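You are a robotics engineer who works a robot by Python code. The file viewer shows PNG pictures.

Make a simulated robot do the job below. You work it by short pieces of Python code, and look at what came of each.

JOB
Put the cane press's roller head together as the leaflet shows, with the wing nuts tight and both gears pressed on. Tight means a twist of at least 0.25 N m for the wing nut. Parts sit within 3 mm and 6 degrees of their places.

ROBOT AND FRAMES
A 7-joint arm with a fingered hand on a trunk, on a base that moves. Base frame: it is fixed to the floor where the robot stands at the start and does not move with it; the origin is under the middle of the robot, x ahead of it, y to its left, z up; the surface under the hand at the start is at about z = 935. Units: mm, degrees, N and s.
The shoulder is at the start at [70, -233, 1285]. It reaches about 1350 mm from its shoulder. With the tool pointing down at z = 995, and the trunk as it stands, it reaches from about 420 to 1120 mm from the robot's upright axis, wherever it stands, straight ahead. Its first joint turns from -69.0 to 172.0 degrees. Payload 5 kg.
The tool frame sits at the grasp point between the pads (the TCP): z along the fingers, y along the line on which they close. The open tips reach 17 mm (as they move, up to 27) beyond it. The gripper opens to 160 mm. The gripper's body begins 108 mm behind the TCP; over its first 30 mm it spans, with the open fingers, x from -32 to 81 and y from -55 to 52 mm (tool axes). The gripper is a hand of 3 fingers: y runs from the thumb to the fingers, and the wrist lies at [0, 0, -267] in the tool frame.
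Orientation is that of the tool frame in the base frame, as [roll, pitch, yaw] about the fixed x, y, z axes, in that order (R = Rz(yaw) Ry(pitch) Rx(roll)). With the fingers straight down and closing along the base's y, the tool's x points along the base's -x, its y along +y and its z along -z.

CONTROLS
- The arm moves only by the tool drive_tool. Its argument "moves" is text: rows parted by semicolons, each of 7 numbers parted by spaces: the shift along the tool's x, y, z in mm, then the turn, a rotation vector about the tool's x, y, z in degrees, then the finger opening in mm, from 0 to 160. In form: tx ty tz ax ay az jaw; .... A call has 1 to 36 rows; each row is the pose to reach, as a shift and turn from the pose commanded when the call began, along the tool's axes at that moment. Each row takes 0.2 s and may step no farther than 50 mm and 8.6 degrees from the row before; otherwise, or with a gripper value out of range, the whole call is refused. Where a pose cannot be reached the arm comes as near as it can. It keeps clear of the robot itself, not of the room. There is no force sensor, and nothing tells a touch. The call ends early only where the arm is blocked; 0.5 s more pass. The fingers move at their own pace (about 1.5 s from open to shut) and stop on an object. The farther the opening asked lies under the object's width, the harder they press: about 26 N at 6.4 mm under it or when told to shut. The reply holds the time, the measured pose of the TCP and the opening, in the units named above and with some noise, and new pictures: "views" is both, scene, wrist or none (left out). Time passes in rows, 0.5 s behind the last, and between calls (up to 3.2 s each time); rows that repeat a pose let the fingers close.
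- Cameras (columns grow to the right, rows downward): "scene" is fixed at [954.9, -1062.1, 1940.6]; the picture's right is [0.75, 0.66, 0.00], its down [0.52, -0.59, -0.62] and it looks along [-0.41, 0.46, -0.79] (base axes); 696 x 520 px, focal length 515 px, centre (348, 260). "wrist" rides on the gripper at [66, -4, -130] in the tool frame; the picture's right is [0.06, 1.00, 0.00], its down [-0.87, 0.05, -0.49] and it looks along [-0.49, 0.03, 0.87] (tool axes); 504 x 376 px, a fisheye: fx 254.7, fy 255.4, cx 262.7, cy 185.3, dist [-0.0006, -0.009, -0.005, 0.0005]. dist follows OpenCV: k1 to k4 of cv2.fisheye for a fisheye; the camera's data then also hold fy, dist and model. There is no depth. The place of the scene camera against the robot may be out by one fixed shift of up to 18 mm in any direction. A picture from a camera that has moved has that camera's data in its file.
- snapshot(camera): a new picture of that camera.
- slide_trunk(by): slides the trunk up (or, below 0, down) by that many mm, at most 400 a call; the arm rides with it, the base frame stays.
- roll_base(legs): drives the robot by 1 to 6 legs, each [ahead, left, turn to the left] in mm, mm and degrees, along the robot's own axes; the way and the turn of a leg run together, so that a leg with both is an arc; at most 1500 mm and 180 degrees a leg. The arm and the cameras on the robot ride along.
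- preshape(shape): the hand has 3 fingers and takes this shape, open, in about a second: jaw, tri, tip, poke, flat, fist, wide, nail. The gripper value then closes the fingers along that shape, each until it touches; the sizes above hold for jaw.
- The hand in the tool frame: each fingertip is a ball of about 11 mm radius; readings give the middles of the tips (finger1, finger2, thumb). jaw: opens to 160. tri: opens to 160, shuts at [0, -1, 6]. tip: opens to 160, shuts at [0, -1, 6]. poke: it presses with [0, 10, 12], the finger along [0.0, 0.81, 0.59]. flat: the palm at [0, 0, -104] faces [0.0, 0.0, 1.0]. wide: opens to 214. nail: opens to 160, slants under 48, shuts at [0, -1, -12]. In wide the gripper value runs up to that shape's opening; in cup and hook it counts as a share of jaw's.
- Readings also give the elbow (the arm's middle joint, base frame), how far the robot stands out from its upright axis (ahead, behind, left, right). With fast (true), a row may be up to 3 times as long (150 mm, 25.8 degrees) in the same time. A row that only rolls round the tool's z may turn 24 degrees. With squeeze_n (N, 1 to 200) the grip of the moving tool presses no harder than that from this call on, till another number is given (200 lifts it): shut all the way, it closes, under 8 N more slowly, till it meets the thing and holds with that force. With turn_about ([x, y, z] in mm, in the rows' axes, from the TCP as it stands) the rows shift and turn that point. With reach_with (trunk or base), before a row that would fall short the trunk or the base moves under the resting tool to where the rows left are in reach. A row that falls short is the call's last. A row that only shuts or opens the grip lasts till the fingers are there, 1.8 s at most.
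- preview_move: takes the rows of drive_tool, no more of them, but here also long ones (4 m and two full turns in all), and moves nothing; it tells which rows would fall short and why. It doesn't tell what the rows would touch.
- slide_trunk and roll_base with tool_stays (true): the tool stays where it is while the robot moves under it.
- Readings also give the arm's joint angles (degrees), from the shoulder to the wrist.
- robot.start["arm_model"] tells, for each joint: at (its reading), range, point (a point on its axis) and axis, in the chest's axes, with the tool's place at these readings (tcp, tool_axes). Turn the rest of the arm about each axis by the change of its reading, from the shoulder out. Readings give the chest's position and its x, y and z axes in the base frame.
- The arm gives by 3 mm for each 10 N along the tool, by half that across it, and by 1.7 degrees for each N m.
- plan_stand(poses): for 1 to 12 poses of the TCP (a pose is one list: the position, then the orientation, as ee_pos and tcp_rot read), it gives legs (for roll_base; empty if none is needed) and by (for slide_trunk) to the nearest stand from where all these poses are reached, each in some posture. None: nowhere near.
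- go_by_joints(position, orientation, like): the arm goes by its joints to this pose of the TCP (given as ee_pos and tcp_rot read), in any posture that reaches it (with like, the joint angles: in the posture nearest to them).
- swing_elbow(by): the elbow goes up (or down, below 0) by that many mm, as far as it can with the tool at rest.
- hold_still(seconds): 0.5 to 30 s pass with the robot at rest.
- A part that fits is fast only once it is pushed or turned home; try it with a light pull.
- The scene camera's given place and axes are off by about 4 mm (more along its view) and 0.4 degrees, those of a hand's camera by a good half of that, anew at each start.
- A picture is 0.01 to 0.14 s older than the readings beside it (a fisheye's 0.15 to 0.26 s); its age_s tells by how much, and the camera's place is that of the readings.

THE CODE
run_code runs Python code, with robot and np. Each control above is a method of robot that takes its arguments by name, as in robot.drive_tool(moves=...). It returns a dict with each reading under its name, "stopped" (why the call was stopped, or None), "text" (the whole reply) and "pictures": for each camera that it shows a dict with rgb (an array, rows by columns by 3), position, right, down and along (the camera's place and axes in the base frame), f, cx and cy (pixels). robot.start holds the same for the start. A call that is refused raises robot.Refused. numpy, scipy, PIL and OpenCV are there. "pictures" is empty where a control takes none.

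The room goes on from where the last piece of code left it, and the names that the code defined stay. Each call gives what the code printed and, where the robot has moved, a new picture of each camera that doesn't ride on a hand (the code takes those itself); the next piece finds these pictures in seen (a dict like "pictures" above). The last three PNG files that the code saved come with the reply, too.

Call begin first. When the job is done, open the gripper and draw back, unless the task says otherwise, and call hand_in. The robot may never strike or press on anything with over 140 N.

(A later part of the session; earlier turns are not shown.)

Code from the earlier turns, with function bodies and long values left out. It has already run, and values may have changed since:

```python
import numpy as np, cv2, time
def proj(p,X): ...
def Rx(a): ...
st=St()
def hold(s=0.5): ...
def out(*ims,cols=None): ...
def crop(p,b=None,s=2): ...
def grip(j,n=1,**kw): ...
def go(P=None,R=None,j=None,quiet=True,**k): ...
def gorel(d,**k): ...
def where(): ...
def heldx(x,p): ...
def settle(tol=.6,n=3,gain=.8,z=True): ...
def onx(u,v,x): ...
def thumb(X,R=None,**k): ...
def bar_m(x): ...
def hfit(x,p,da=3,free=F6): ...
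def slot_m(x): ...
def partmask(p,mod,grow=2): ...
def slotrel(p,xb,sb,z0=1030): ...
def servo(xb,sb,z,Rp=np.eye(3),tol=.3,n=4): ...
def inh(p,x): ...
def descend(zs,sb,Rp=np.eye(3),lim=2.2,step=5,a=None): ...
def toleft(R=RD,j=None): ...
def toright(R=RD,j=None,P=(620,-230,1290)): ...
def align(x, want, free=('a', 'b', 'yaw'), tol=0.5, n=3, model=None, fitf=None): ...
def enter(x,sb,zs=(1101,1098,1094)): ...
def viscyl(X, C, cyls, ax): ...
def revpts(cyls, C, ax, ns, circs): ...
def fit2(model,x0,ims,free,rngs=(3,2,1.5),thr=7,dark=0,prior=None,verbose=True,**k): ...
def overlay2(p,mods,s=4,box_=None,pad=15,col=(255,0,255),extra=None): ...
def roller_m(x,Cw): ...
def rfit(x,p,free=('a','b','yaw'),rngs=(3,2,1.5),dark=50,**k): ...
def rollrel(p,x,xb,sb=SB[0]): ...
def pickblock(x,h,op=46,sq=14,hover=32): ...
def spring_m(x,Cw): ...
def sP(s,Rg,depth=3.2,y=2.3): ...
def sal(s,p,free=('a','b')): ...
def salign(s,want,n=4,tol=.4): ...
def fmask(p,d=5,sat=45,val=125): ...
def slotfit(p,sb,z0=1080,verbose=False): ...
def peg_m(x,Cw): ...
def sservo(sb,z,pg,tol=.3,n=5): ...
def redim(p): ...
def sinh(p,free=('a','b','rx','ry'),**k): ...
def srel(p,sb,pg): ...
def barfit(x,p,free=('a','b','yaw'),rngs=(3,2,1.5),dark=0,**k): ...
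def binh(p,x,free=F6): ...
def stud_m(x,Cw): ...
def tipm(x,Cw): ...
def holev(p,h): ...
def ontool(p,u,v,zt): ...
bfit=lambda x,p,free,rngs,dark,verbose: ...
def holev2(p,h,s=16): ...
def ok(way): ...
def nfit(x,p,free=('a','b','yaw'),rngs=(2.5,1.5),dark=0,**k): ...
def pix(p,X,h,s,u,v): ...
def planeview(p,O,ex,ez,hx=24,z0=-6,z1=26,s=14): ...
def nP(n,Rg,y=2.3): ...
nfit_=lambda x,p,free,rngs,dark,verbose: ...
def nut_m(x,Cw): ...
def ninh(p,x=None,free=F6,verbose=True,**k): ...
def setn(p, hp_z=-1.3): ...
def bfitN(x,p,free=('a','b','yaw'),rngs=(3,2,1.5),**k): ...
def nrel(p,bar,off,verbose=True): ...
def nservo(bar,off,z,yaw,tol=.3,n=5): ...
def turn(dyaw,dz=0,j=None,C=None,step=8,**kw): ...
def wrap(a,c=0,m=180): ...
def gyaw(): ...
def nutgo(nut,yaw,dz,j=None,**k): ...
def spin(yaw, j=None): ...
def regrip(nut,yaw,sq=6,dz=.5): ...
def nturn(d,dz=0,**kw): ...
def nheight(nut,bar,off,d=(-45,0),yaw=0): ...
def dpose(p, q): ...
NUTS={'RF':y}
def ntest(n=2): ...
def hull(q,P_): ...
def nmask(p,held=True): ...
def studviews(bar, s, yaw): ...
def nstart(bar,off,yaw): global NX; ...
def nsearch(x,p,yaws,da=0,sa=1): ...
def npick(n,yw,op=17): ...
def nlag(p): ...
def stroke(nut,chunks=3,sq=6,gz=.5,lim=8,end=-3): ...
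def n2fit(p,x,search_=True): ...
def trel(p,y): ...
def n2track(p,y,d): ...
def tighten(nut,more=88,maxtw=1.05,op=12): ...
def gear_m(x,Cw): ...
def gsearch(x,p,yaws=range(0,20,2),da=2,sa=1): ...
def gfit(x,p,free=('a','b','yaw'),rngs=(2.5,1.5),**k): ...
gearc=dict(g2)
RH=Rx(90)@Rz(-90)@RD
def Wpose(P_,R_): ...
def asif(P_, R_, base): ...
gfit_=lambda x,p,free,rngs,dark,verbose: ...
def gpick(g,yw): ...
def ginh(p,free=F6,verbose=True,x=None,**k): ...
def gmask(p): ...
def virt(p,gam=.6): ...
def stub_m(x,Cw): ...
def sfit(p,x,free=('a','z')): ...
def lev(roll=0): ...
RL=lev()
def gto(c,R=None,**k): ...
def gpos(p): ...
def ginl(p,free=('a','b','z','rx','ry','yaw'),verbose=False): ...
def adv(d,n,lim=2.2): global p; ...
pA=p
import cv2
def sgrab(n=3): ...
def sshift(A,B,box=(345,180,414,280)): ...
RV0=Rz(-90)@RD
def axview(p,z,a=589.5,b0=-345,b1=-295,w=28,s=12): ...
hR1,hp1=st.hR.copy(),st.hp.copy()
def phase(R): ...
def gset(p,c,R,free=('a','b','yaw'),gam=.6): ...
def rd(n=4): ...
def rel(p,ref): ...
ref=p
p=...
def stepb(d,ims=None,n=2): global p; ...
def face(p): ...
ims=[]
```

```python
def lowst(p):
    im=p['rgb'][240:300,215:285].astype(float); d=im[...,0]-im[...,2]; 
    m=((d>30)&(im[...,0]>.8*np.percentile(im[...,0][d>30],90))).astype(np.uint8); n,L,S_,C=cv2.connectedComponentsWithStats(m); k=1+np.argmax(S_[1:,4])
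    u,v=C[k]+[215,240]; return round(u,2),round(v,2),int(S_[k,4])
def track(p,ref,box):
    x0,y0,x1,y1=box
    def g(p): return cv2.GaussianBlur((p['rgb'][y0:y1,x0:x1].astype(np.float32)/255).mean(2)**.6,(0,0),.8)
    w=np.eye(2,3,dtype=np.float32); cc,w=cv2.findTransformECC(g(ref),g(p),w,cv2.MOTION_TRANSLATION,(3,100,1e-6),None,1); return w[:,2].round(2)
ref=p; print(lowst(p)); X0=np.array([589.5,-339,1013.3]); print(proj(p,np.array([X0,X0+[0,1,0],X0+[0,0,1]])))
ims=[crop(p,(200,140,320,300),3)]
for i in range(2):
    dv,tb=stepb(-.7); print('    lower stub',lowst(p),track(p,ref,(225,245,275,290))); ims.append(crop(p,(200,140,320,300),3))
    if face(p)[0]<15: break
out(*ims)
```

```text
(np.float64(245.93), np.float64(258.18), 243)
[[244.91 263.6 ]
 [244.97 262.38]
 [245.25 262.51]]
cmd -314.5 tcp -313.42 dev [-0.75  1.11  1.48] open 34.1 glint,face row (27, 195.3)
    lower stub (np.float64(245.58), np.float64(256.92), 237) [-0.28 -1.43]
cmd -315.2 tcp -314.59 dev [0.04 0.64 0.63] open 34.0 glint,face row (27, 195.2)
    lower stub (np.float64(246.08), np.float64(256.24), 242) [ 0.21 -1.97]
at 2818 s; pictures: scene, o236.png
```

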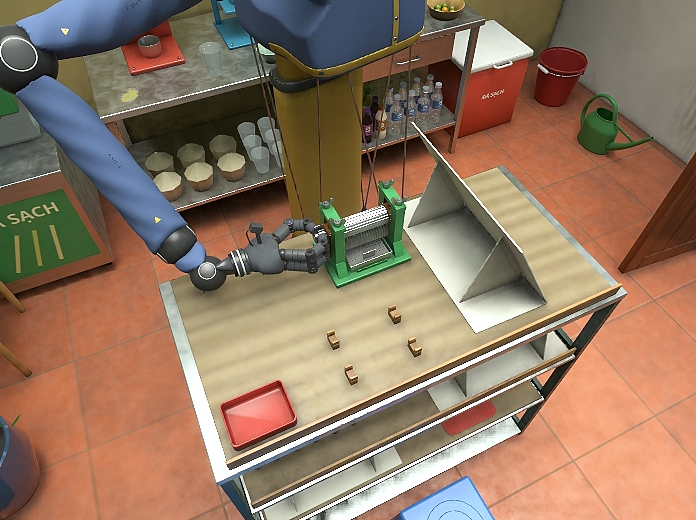

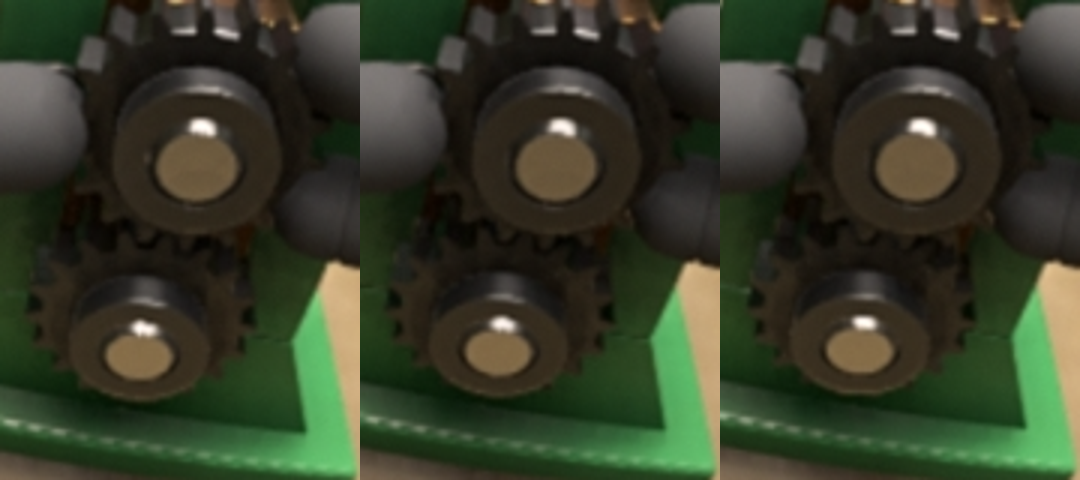

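```python
gorel((0,.6,0)); hold(); grip(51,n=2); p=where(); i1=crop(p,(170,110,360,300),3); print(face(p))
if st.open>48:
    gorel((0,-36,0),step=4); p=where(); pU=p
    out(i1,crop(p,(170,40,360,290),3))
```

```text
open 49.8 tips [[14.0, 35.4, -9.2], [-15.2, 36.5, -10.6], [0.2, -38.2, -11.6]]
at [ 587.73 -316.19 1059.81] dev [-0.54 -1.55  1.12] rdev [-0.12  0.05  0.  ] open 49.8 q [66, 85, -119, 103, 25, 63, 140]
(27, 194.8)
at [ 588.62 -351.86 1058.78] dev [ 0.35 -1.22  0.09] rdev [-0.11 -0.   -0.1 ] open 49.8 q [65, 86, -118, 100, 28, 67, 142]
at 2824 s; pictures: scene, o237.png
```

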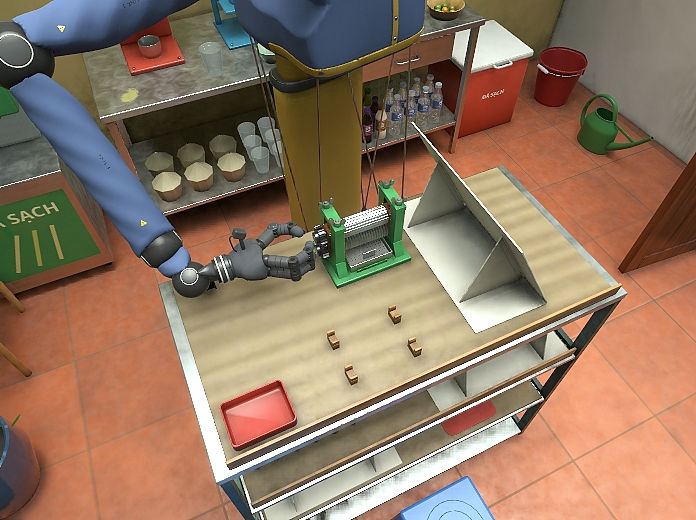

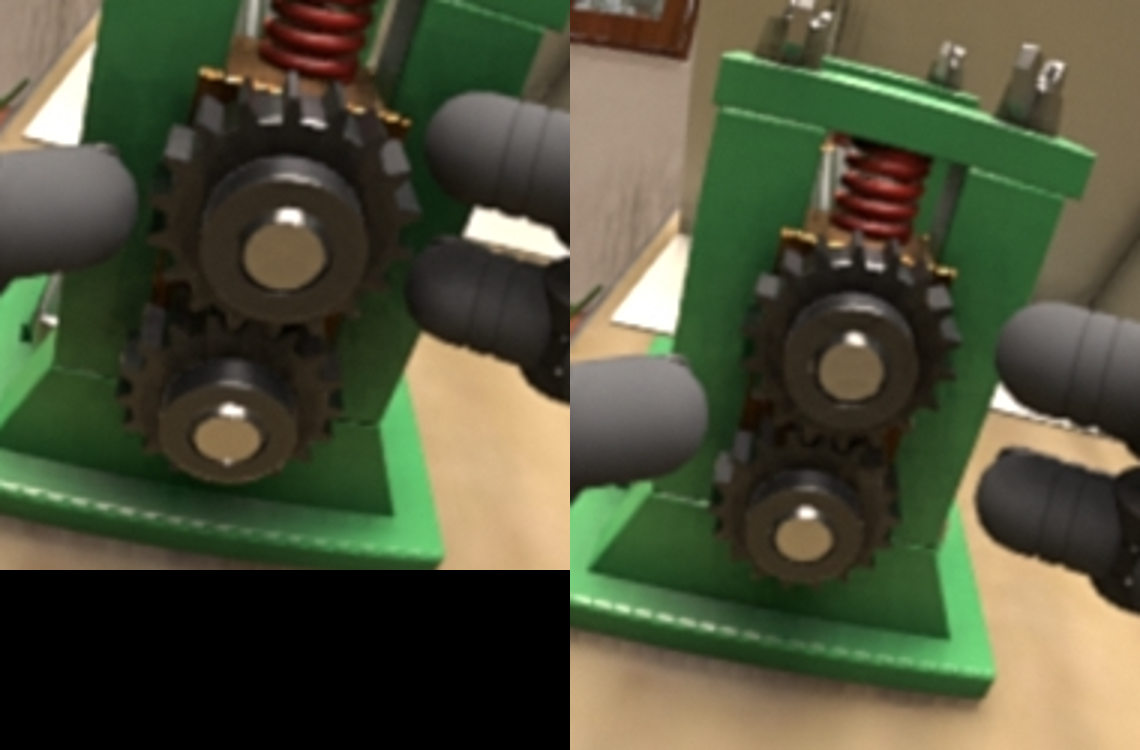

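```python
hR2,hp2=st.hR.copy(),st.hp.copy(); st.hR,st.hp=hR1.copy(),hp1.copy()
if ok([((588.4,-352,1012.4),RL,51),((588.4,-312,1012.4),RL,51)]):
    go((588.4,-352,1030),RL,step=10,astep=4); go((588.4,-345,1012.4),step=6); p=settle(.6)
    c,Rg_,im=gset(p,(589.5,-317.5,1013.3),RL@hR1); print(c,phase(Rg_))
    go((588.4+c[0]-589.5,-330,1012.4),step=5); p=where(); go((588.4+c[0]-589.5,-315,1012.4),step=4); p=where()
    hp,ax,q,yy=ginl(p,('a','b','yaw')); print(hp)
    out(im,overlay2(q,[(gear_m,heldx(gearc,q))],s=5),crop(p,(170,40,360,290),2))
```

```text
settled 2 at [ 588.33 -344.4  1012.06] dev [-0.07  0.6  -0.34] rdev [ 0.13  0.24 -0.07] off [-4.11 -2.88 -0.15] open 49.8
[ 590.21 -317.52 1013.16] -1.0615181341220603
at [ 589.26 -330.32 1010.82] dev [ 0.15 -0.32 -1.58] rdev [ 0.1   0.28 -0.11] open 49.8 q [59, 82, -117, 98, 31, 64, 152]
at [ 589.27 -314.97 1011.18] dev [ 0.16  0.03 -1.22] rdev [ 0.15  0.26 -0.07] open 49.8 q [59, 81, -117, 99, 30, 63, 151]
[ 1.53  1.12 -2.09]
at 2832 s; pictures: scene, o238.png
```

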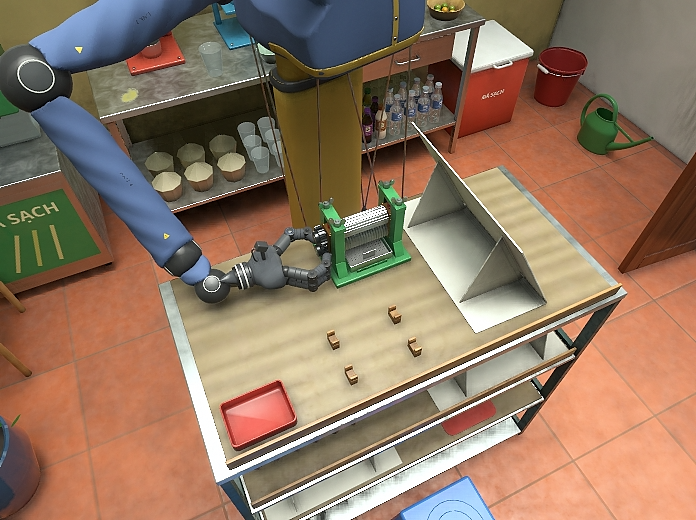

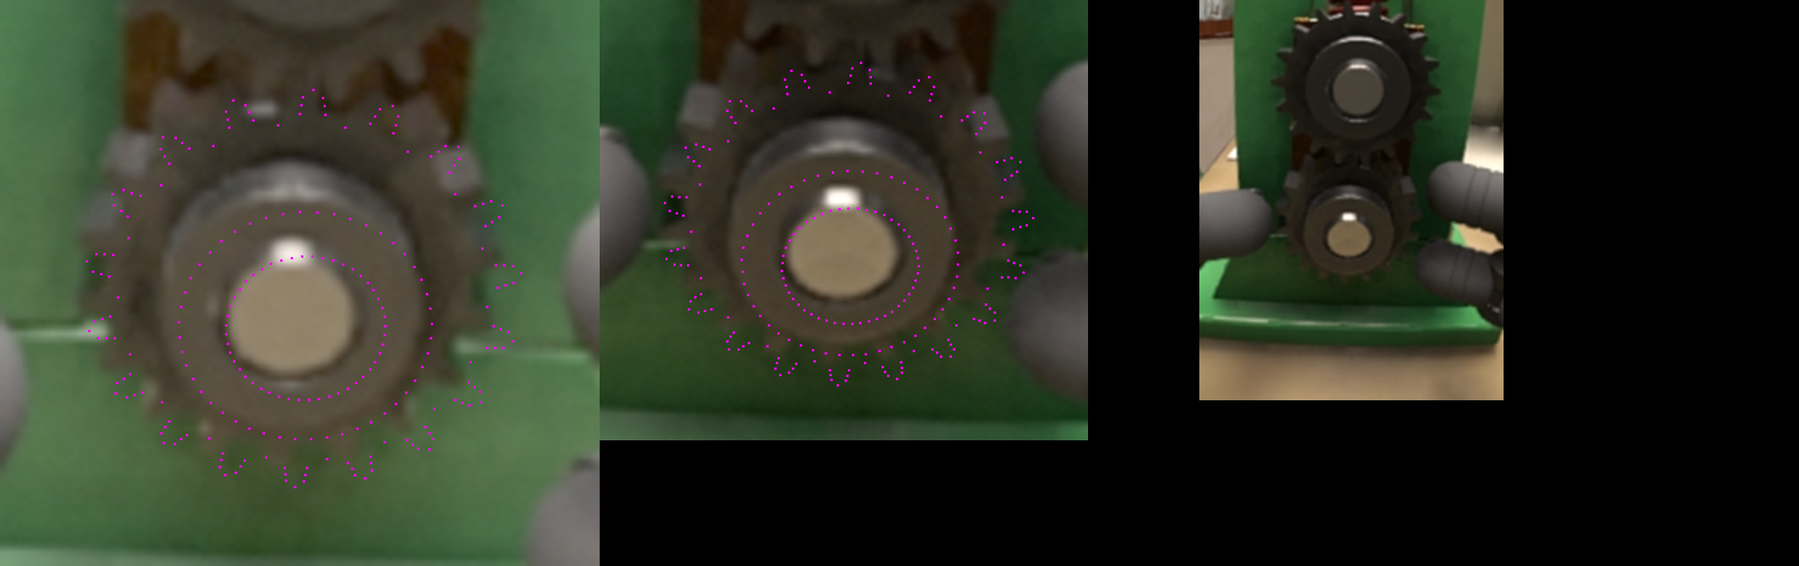

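```python
def fc(p):
    im=p['rgb'][172:222,240:292].astype(float); d=im[...,0]-im[...,2]
    m=(d>30)&(im[...,0]>.75*np.percentile(im[...,0][d>30],97)); Y,X=np.nonzero(m); return np.array([X.mean()+240,Y.mean()+172]).round(2)
print(fc(pA),fc(p))
for i in range(2):
    u,v=fc(p); X=np.array([589.5,-339,1013.3]); J=proj(p,np.array([X,X+[1,0,0],X+[0,0,1]])); J=(J[1:]-J[0]).T
    d=np.linalg.solve(J,[u-266.2,v-193.3]); print(d)
    if np.abs(d).max()<.4: break
    gorel((d[0],0,d[1])); p=where(); print(fc(p))
pO=p; grip(0,squeeze_n=15); p=where(); print(fc(p),face(p))
out(crop(pO,(200,130,330,290),4),crop(p,(200,130,330,290),4))
```

```text
[265.55 193.24] [263.04 188.39]
[-1.71  2.74]
at [ 587.81 -314.68 1014.39] dev [ 0.41  0.32 -0.75] rdev [ 0.11  0.25 -0.1 ] open 49.8 q [59, 82, -116, 99, 29, 63, 150]
[265.2  194.07]
[-0.47 -0.47]
at [ 587.73 -314.74 1014.39] dev [ 0.8   0.26 -0.28] rdev [ 0.11  0.25 -0.15] open 49.8 q [59, 82, -116, 99, 29, 63, 150]
[265.5  194.12]
open 36.5 tips [[14.7, 28.0, -12.0], [-15.1, 29.1, -11.9], [-0.7, -30.4, -12.9]]
at [ 587.9  -314.45 1014.71] dev [0.97 0.55 0.04] rdev [ 0.13  0.24 -0.16] open 35.9 q [59, 82, -116, 99, 29, 63, 150]
[266.01 194.88] (28, 194.9)
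at 2835 s; pictures: scene, o239.png
```

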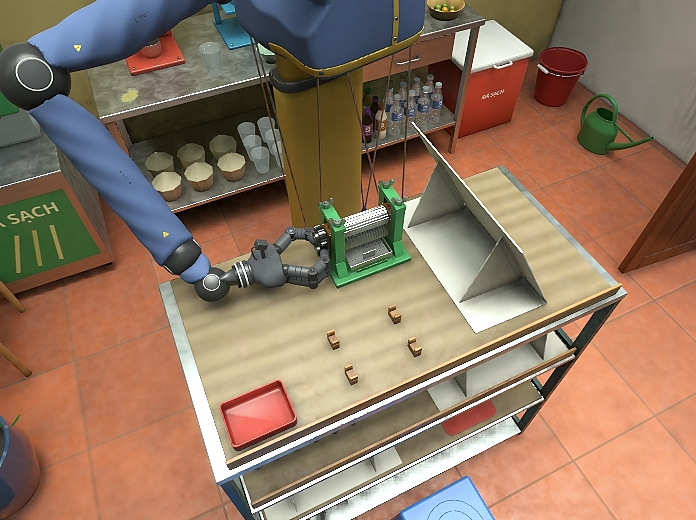

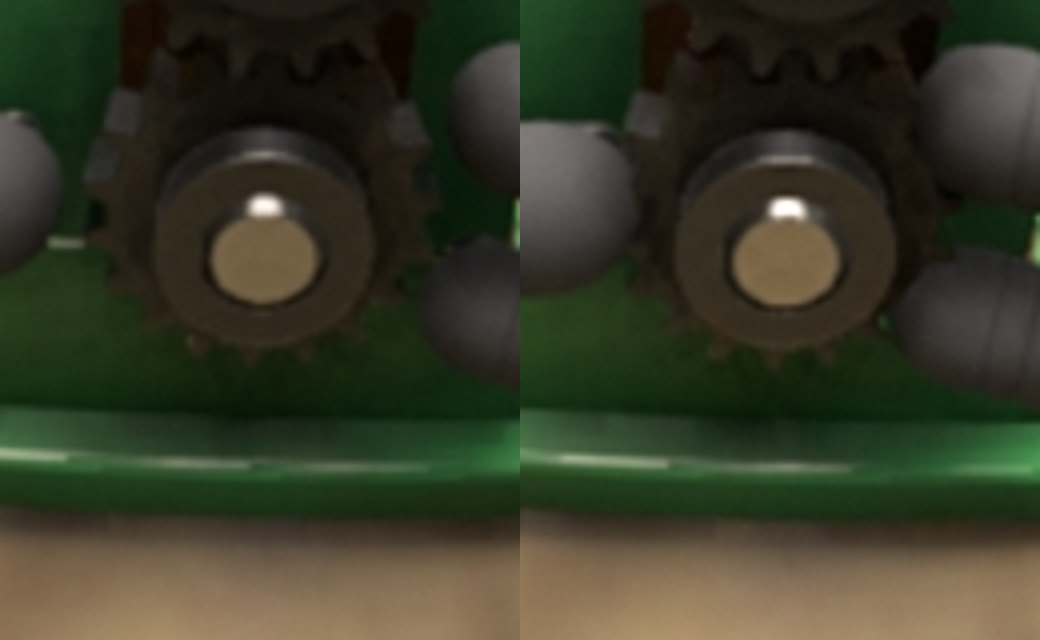

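```python
def basey(p):
    g=p['rgb'][250:268,235:295].astype(float); d=(g[...,0]-g[...,1]).mean(1); lo,hi=d[:3].mean(),d[-3:].mean()
    return round(250+((hi-d)/(hi-lo)).sum(),2)
def trk(p,ref):
    return track(p,ref,(215,228,320,268))[1]
ref=p; X0=np.array([589.5,-320,952.]); k_=np.diff(proj(p,np.array([X0,X0+[0,1,0]])),axis=0)[0][1]; print(k_)
ims=[crop(p,(225,150,305,235),3)]; c0=st.gp[1]
for i in range(7):
    dv,tb=stepb(-.7,ims); mvd=trk(p,ref)/k_; print('     hand back %.2f lag %.2f'%(mvd,c0-st.gp[1]-mvd), fc(p))
    if face(p)[0]<12 or mvd>1.7 or c0-st.gp[1]-mvd>2.4: break
out(*ims)
```

```text
-1.0222114488555007
cmd -315.7 tcp -314.50 dev [ 0.81  1.2  -0.04] open 35.9 glint,face row (26, 194.9)
     hand back 0.06 lag 0.64 [266.01 194.93]
cmd -316.4 tcp -314.80 dev [ 0.83  1.6  -0.23] open 35.9 glint,face row (26, 194.5)
     hand back 0.54 lag 0.86 [265.93 194.53]
cmd -317.1 tcp -315.14 dev [ 0.5   1.96 -0.72] open 35.6 glint,face row (24, 194.3)
     hand back 1.13 lag 0.97 [266.03 194.3 ]
cmd -317.8 tcp -316.12 dev [ 0.71  1.68 -0.22] open 35.4 glint,face row (23, 194.1)
     hand back 1.63 lag 1.17 [265.84 194.1 ]
cmd -318.5 tcp -316.25 dev [0.53 2.25 0.06] open 35.4 glint,face row (29, 194.3)
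     hand back 2.24 lag 1.26 [265.95 194.33]
at 2842 s; pictures: scene, o240.png
```

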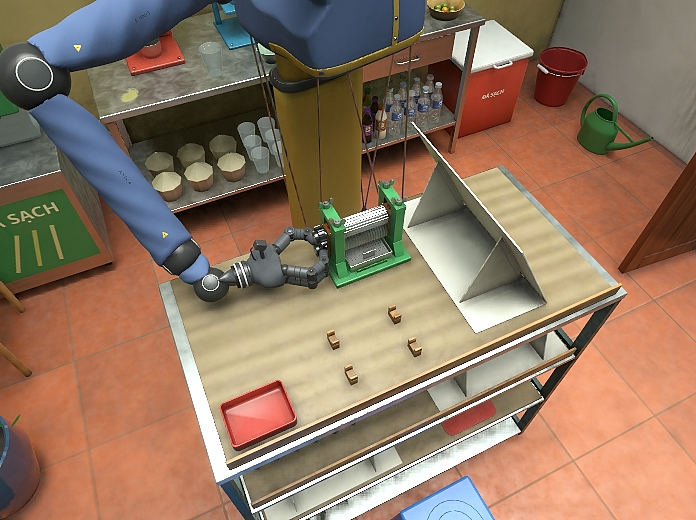

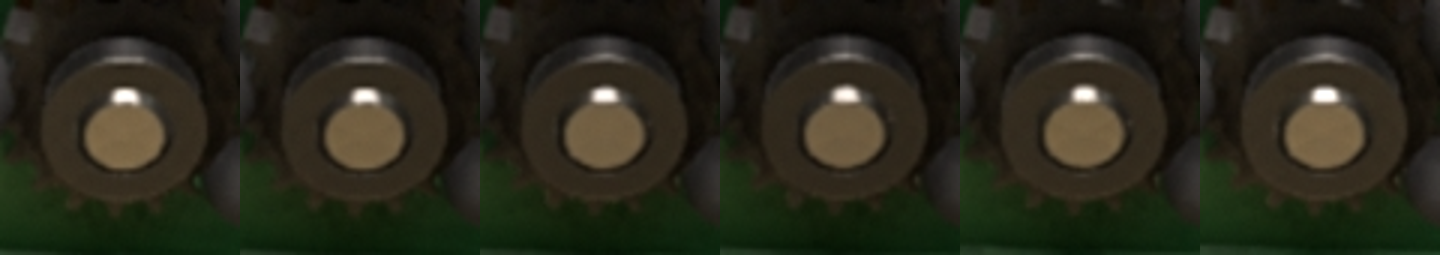

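```python
gorel((0,1.3,0)); hold(); grip(52,n=2); p=where(); i1=crop(p,(170,60,360,290),3); print(face(p))
way=[((589,-400,1060),RL,52),((589,-450,1110),RH,52),((600,-490,1130),Rx(45)@RV0,52),((640,-470,1130),RV0,52),((700,-386,1130),RV0,52),((700,-386,1030),RV0,52)]
if st.open>48:
    gorel((0,-36,0),step=4); p=where(); gorel((0,-10,25),step=8); p=where(); i2=crop(p,(170,20,360,290),3); pF1=p
    if ok(way):
        for P_,R_,j_ in way[:5]: go(P_,R_,step=25)
        go(way[5][0],step=15); p=where(); pTop2=p; print(p['position'])
        out(i1,i2,axview(p,1059.5),axview(p,1013.3),cols=2)
```

```text
open 50.6 tips [[15.0, 35.8, -8.2], [-15.7, 36.2, -9.0], [-0.1, -36.6, -10.6]]
at [ 587.22 -317.52 1013.31] dev [ 0.29 -0.32 -1.35] rdev [ 0.14  0.25 -0.15] open 50.6 q [59, 82, -116, 99, 29, 63, 151]
(22, 192.4)
at [ 585.94 -353.72 1015.23] dev [-0.99 -0.52  0.56] rdev [ 0.19  0.2  -0.05] open 50.6 q [57, 83, -115, 96, 32, 67, 153]
at [ 588.11 -362.44 1040.  ] dev [1.18 0.76 0.33] rdev [ 0.17  0.21 -0.14] open 50.6 q [58, 85, -113, 98, 29, 68, 153]
at [ 698.75 -382.39 1029.5 ] dev [-1.25  3.61 -0.5 ] rdev [0.02 0.25 0.06] open 50.6 q [-49, 128, 16, 116, -45, 6, 150]
[ 695.27 -315.99 1160.1 ]
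at 2864 s; pictures: scene, o241.png
```

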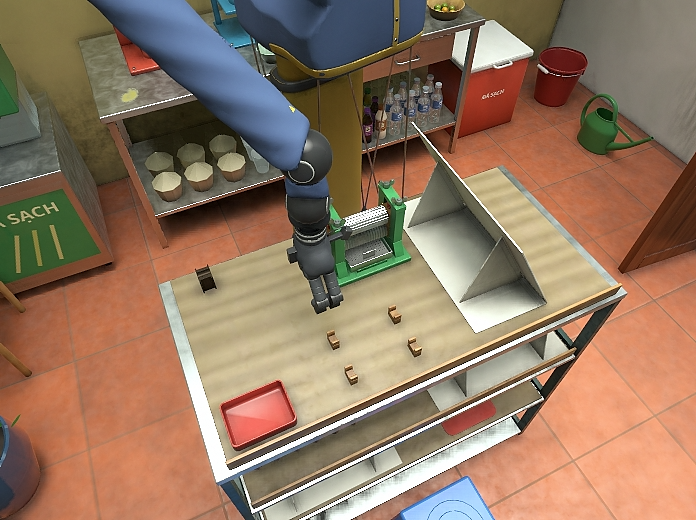

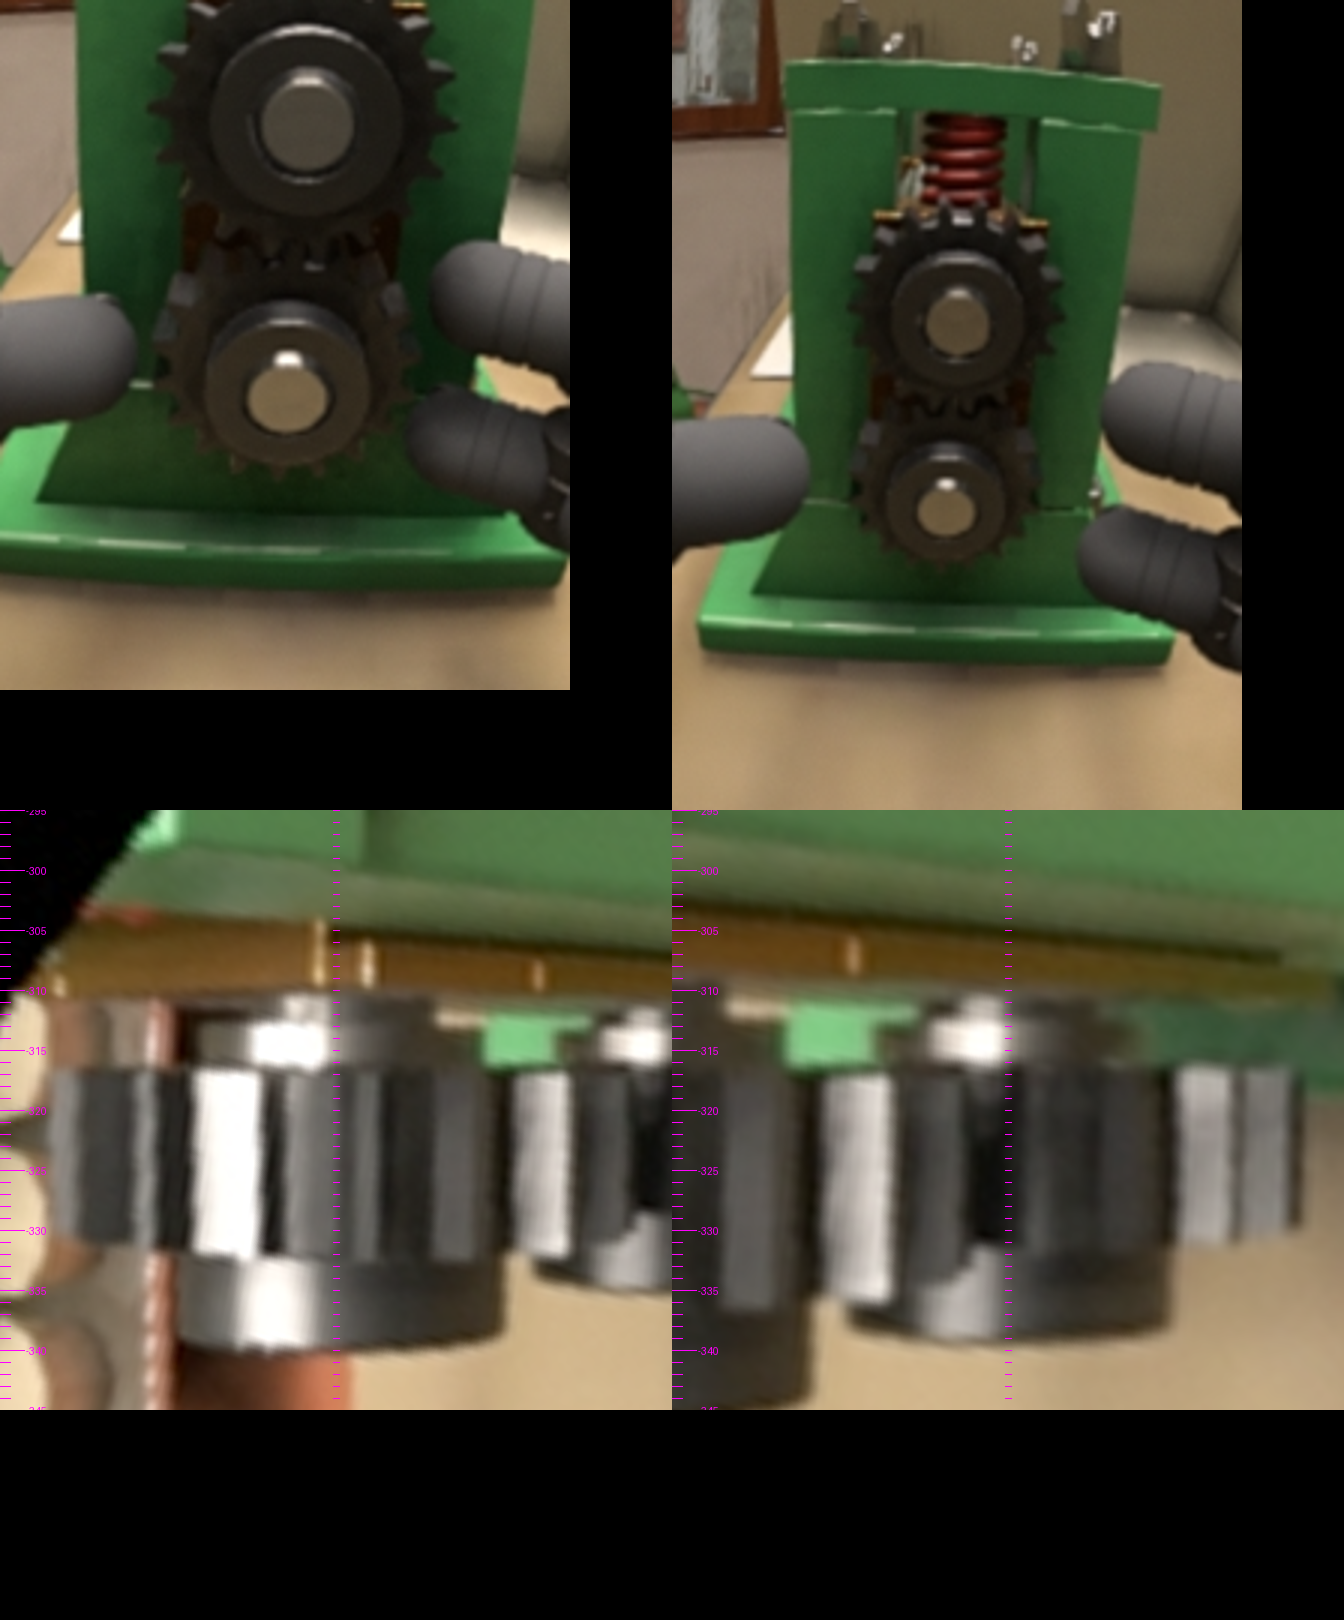

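```python
way=[((700,-386,1220),RV0,52),((600,-260,1230),RV0,52),((600,-200,1200),RV0,52)]
if ok(way):
    go(way[0][0],step=25); go(way[1][0],step=25); pa_=where(); go(way[2][0],step=20); p=where()
    print({k:{a:round(float(v[a]),1) for a in('a','b','z','yaw')} for k,v in NUTS.items()})
    ims=[]
    for k,v in NUTS.items():
        q=pa_ if v['b']<-220 else p
        ims.append(overlay2(q,[(nut_m,v)],s=4))
    out(crop(pa_,(130,0,400,260),3),crop(p,(130,0,400,260),3)); out(*ims)
```

```text
would fall short: row 3 (row 3: joint 1, 5, 7 at its end (1 is at the shoulder); short by 15.0 mm and 0.0 degrees; the last pose is in reach with the trunk moved by -150.0 mm; with reach_with the robot looks for a place from which the rows are in reach)
at 2864 s; pictures: scene
```

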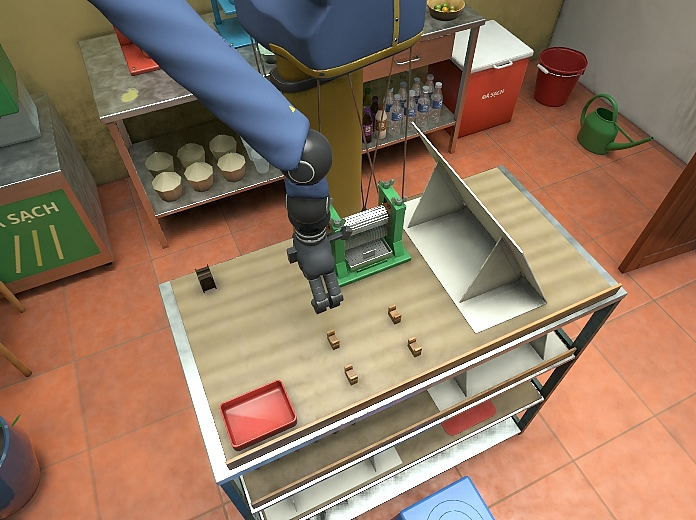

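```python
way=[((700,-386,1200),RV0,52),((680,-300,1200),RV0,52),((680,-215,1190),RV0,52)]
if ok(way):
    go(way[0][0],step=25); go(way[1][0],step=25); pa_=where(); go(way[2][0],step=20); p=where()
    print({k:{a:round(float(v[a]),1) for a in('a','b','z','yaw')} for k,v in NUTS.items()})
    ims=[]
    for k,v in NUTS.items():
        q=pa_ if v['b']<-220 else p
        ims.append(overlay2(q,[(nut_m,v)],s=5))
    out(crop(pa_,(70,0,340,260),3),crop(p,(70,0,340,260),3)); out(*ims)
```

```text
at [ 678.91 -296.36 1201.07] dev [-1.09  3.64  1.07] rdev [0.07 0.25 0.04] open 50.6 q [-35, 133, 21, 124, -54, 17, 161]
at [ 679.31 -212.83 1189.44] dev [-0.69  2.17 -0.56] rdev [0.04 0.17 0.09] open 50.6 q [-44, 136, 34, 125, -56, 15, 169]
{'RF': {'a': 560.2, 'b': -294.8, 'z': 1114.0, 'yaw': -85.6}, 'RB': {'a': 619.3, 'b': -295.1, 'z': 1114.0, 'yaw': 60.2}, 'LF': {'a': 559.1, 'b': -145.1, 'z': 1114.0, 'yaw': 72.2}, 'LB': {'a': 619.9, 'b': -145.6, 'z': 1114.0, 'yaw': 70.6}}
at 2871 s; pictures: scene, o242.png, o243.png
```

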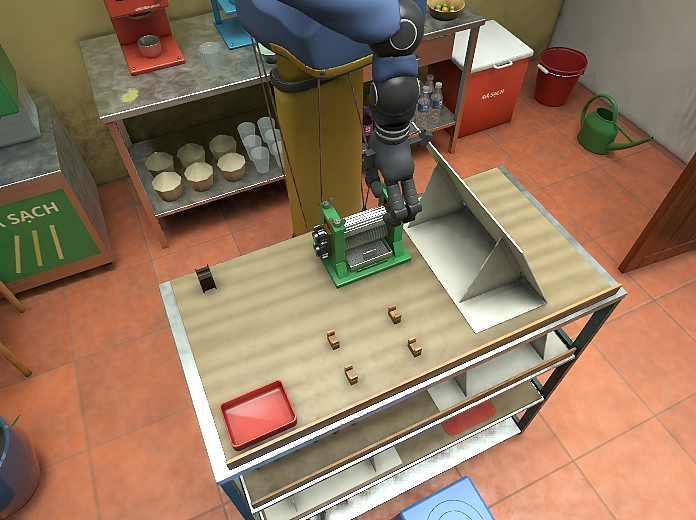

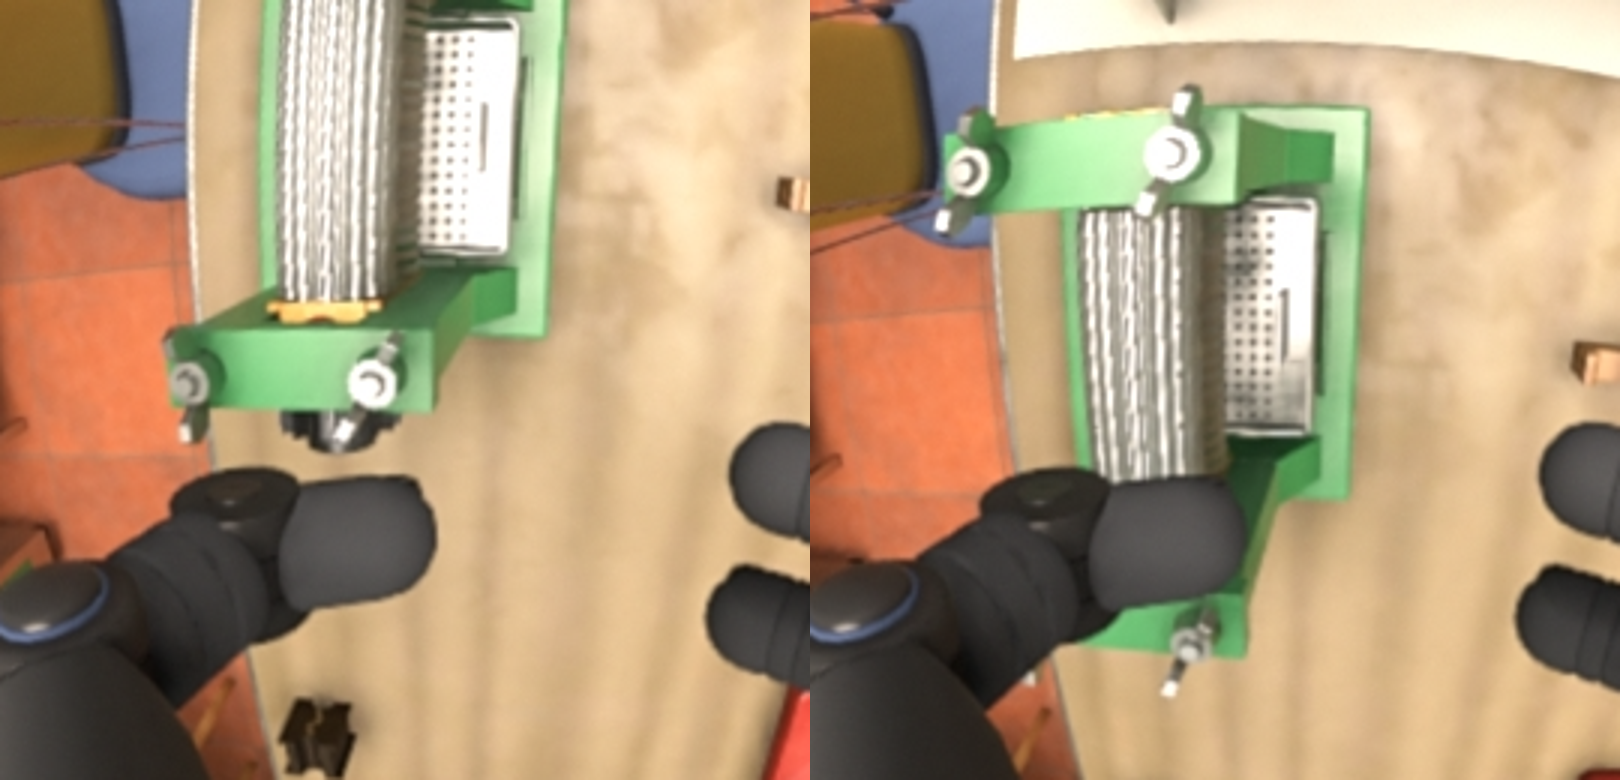

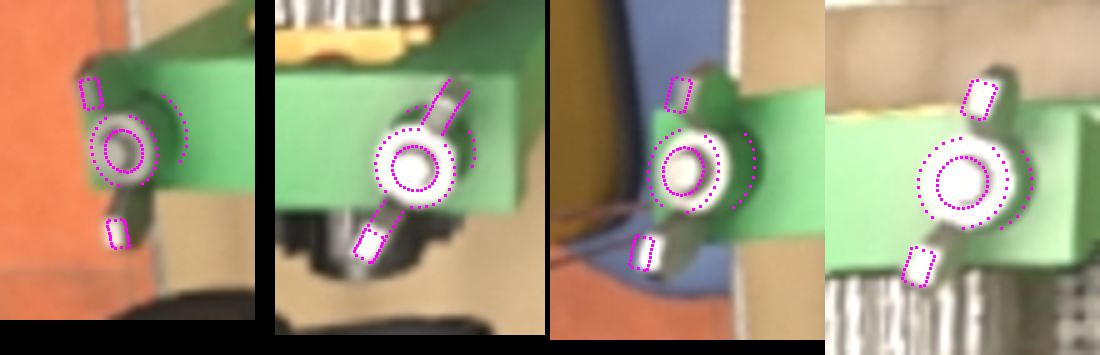

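```python
way=[((700,-330,1230),RV0,52),((660,-540,1260),RV0,52)]
if ok(way):
    for P_,R_,j_ in way: go(P_,R_,step=25)
    grip(160,n=2,squeeze_n=200); hold()
    A=robot.start['pictures']['scene']['rgb']; B=sgrab(3).astype(np.uint8)
    for nm,bx in dict(cracked=(190,258,222,298),redtray=(215,375,305,452),cradles=(322,300,428,390),leaflet=(455,200,555,335)).items():
        try: print(nm,sshift(A.astype(np.float32),B.astype(np.float32),bx))
        except Exception as e: print(nm,'no fit')
    out(crop({'rgb':A},(150,110,640,480),2),crop({'rgb':B},(150,110,640,480),2))
```

```text
open 159.7 tips [[15.0, 89.9, 6.1], [-14.4, 91.0, 6.7], [0.4, -92.4, 5.1]]
cracked [-0.11 -0.41]
redtray [ 0.26 -0.35]
cradles [ 0.59 -1.1 ]
leaflet [0.16 0.1 ]
at 2877 s; pictures: scene, o244.png
```

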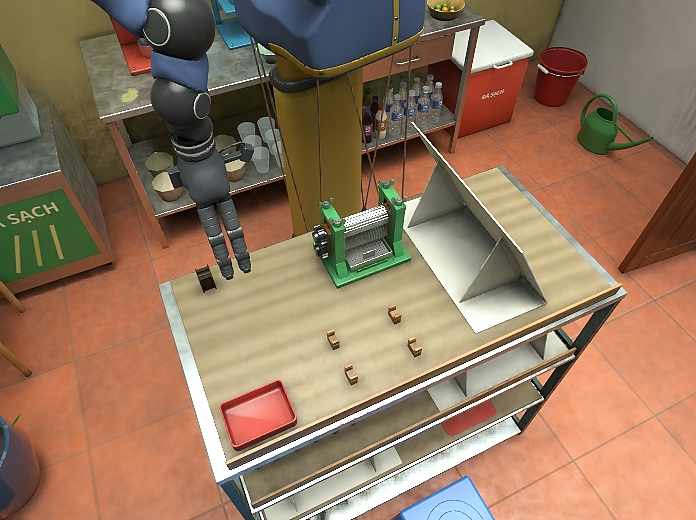

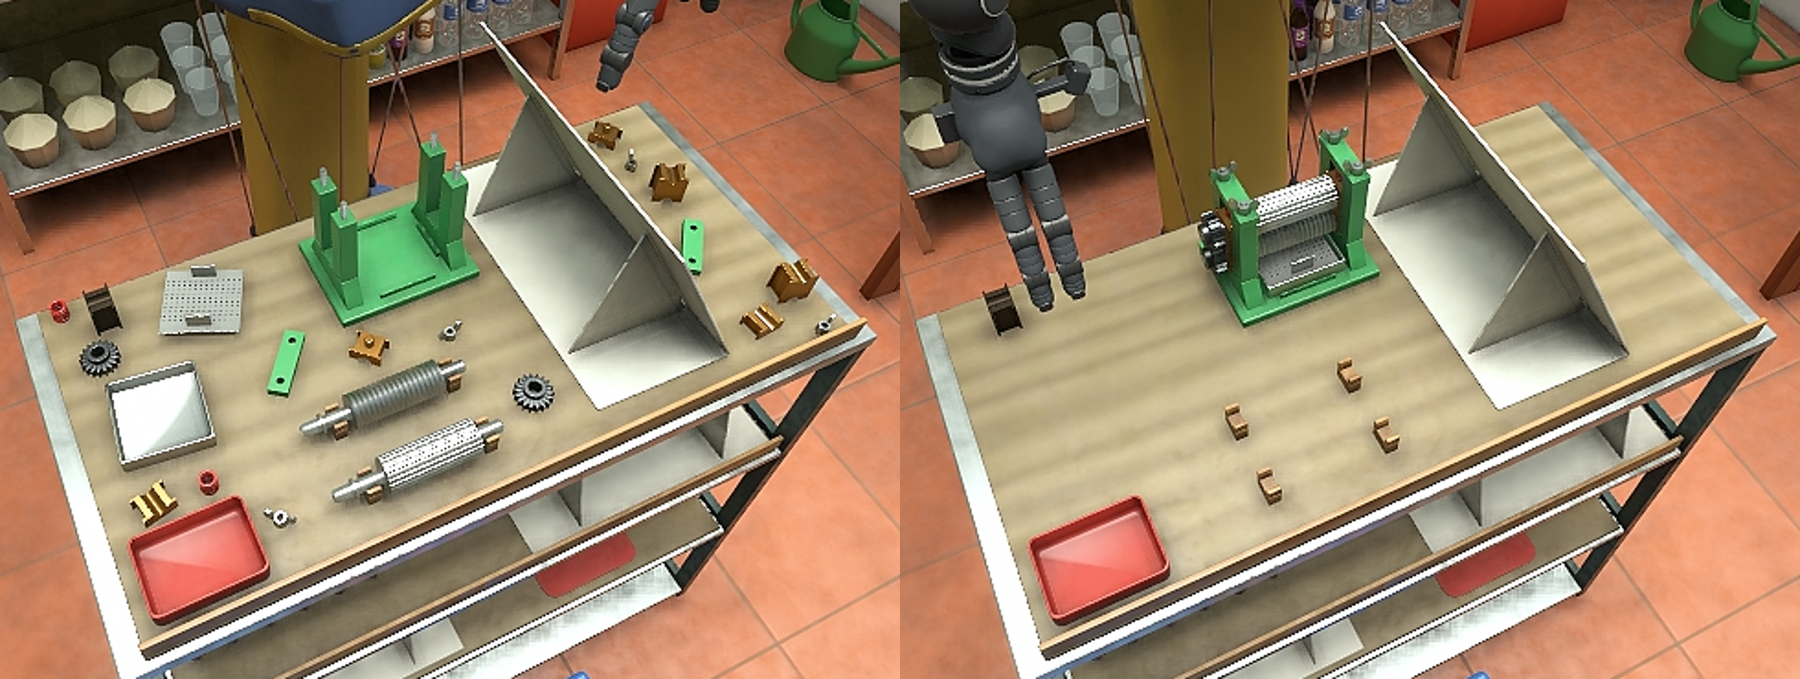

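Request:
hand_in()

```text
Handed in.
```

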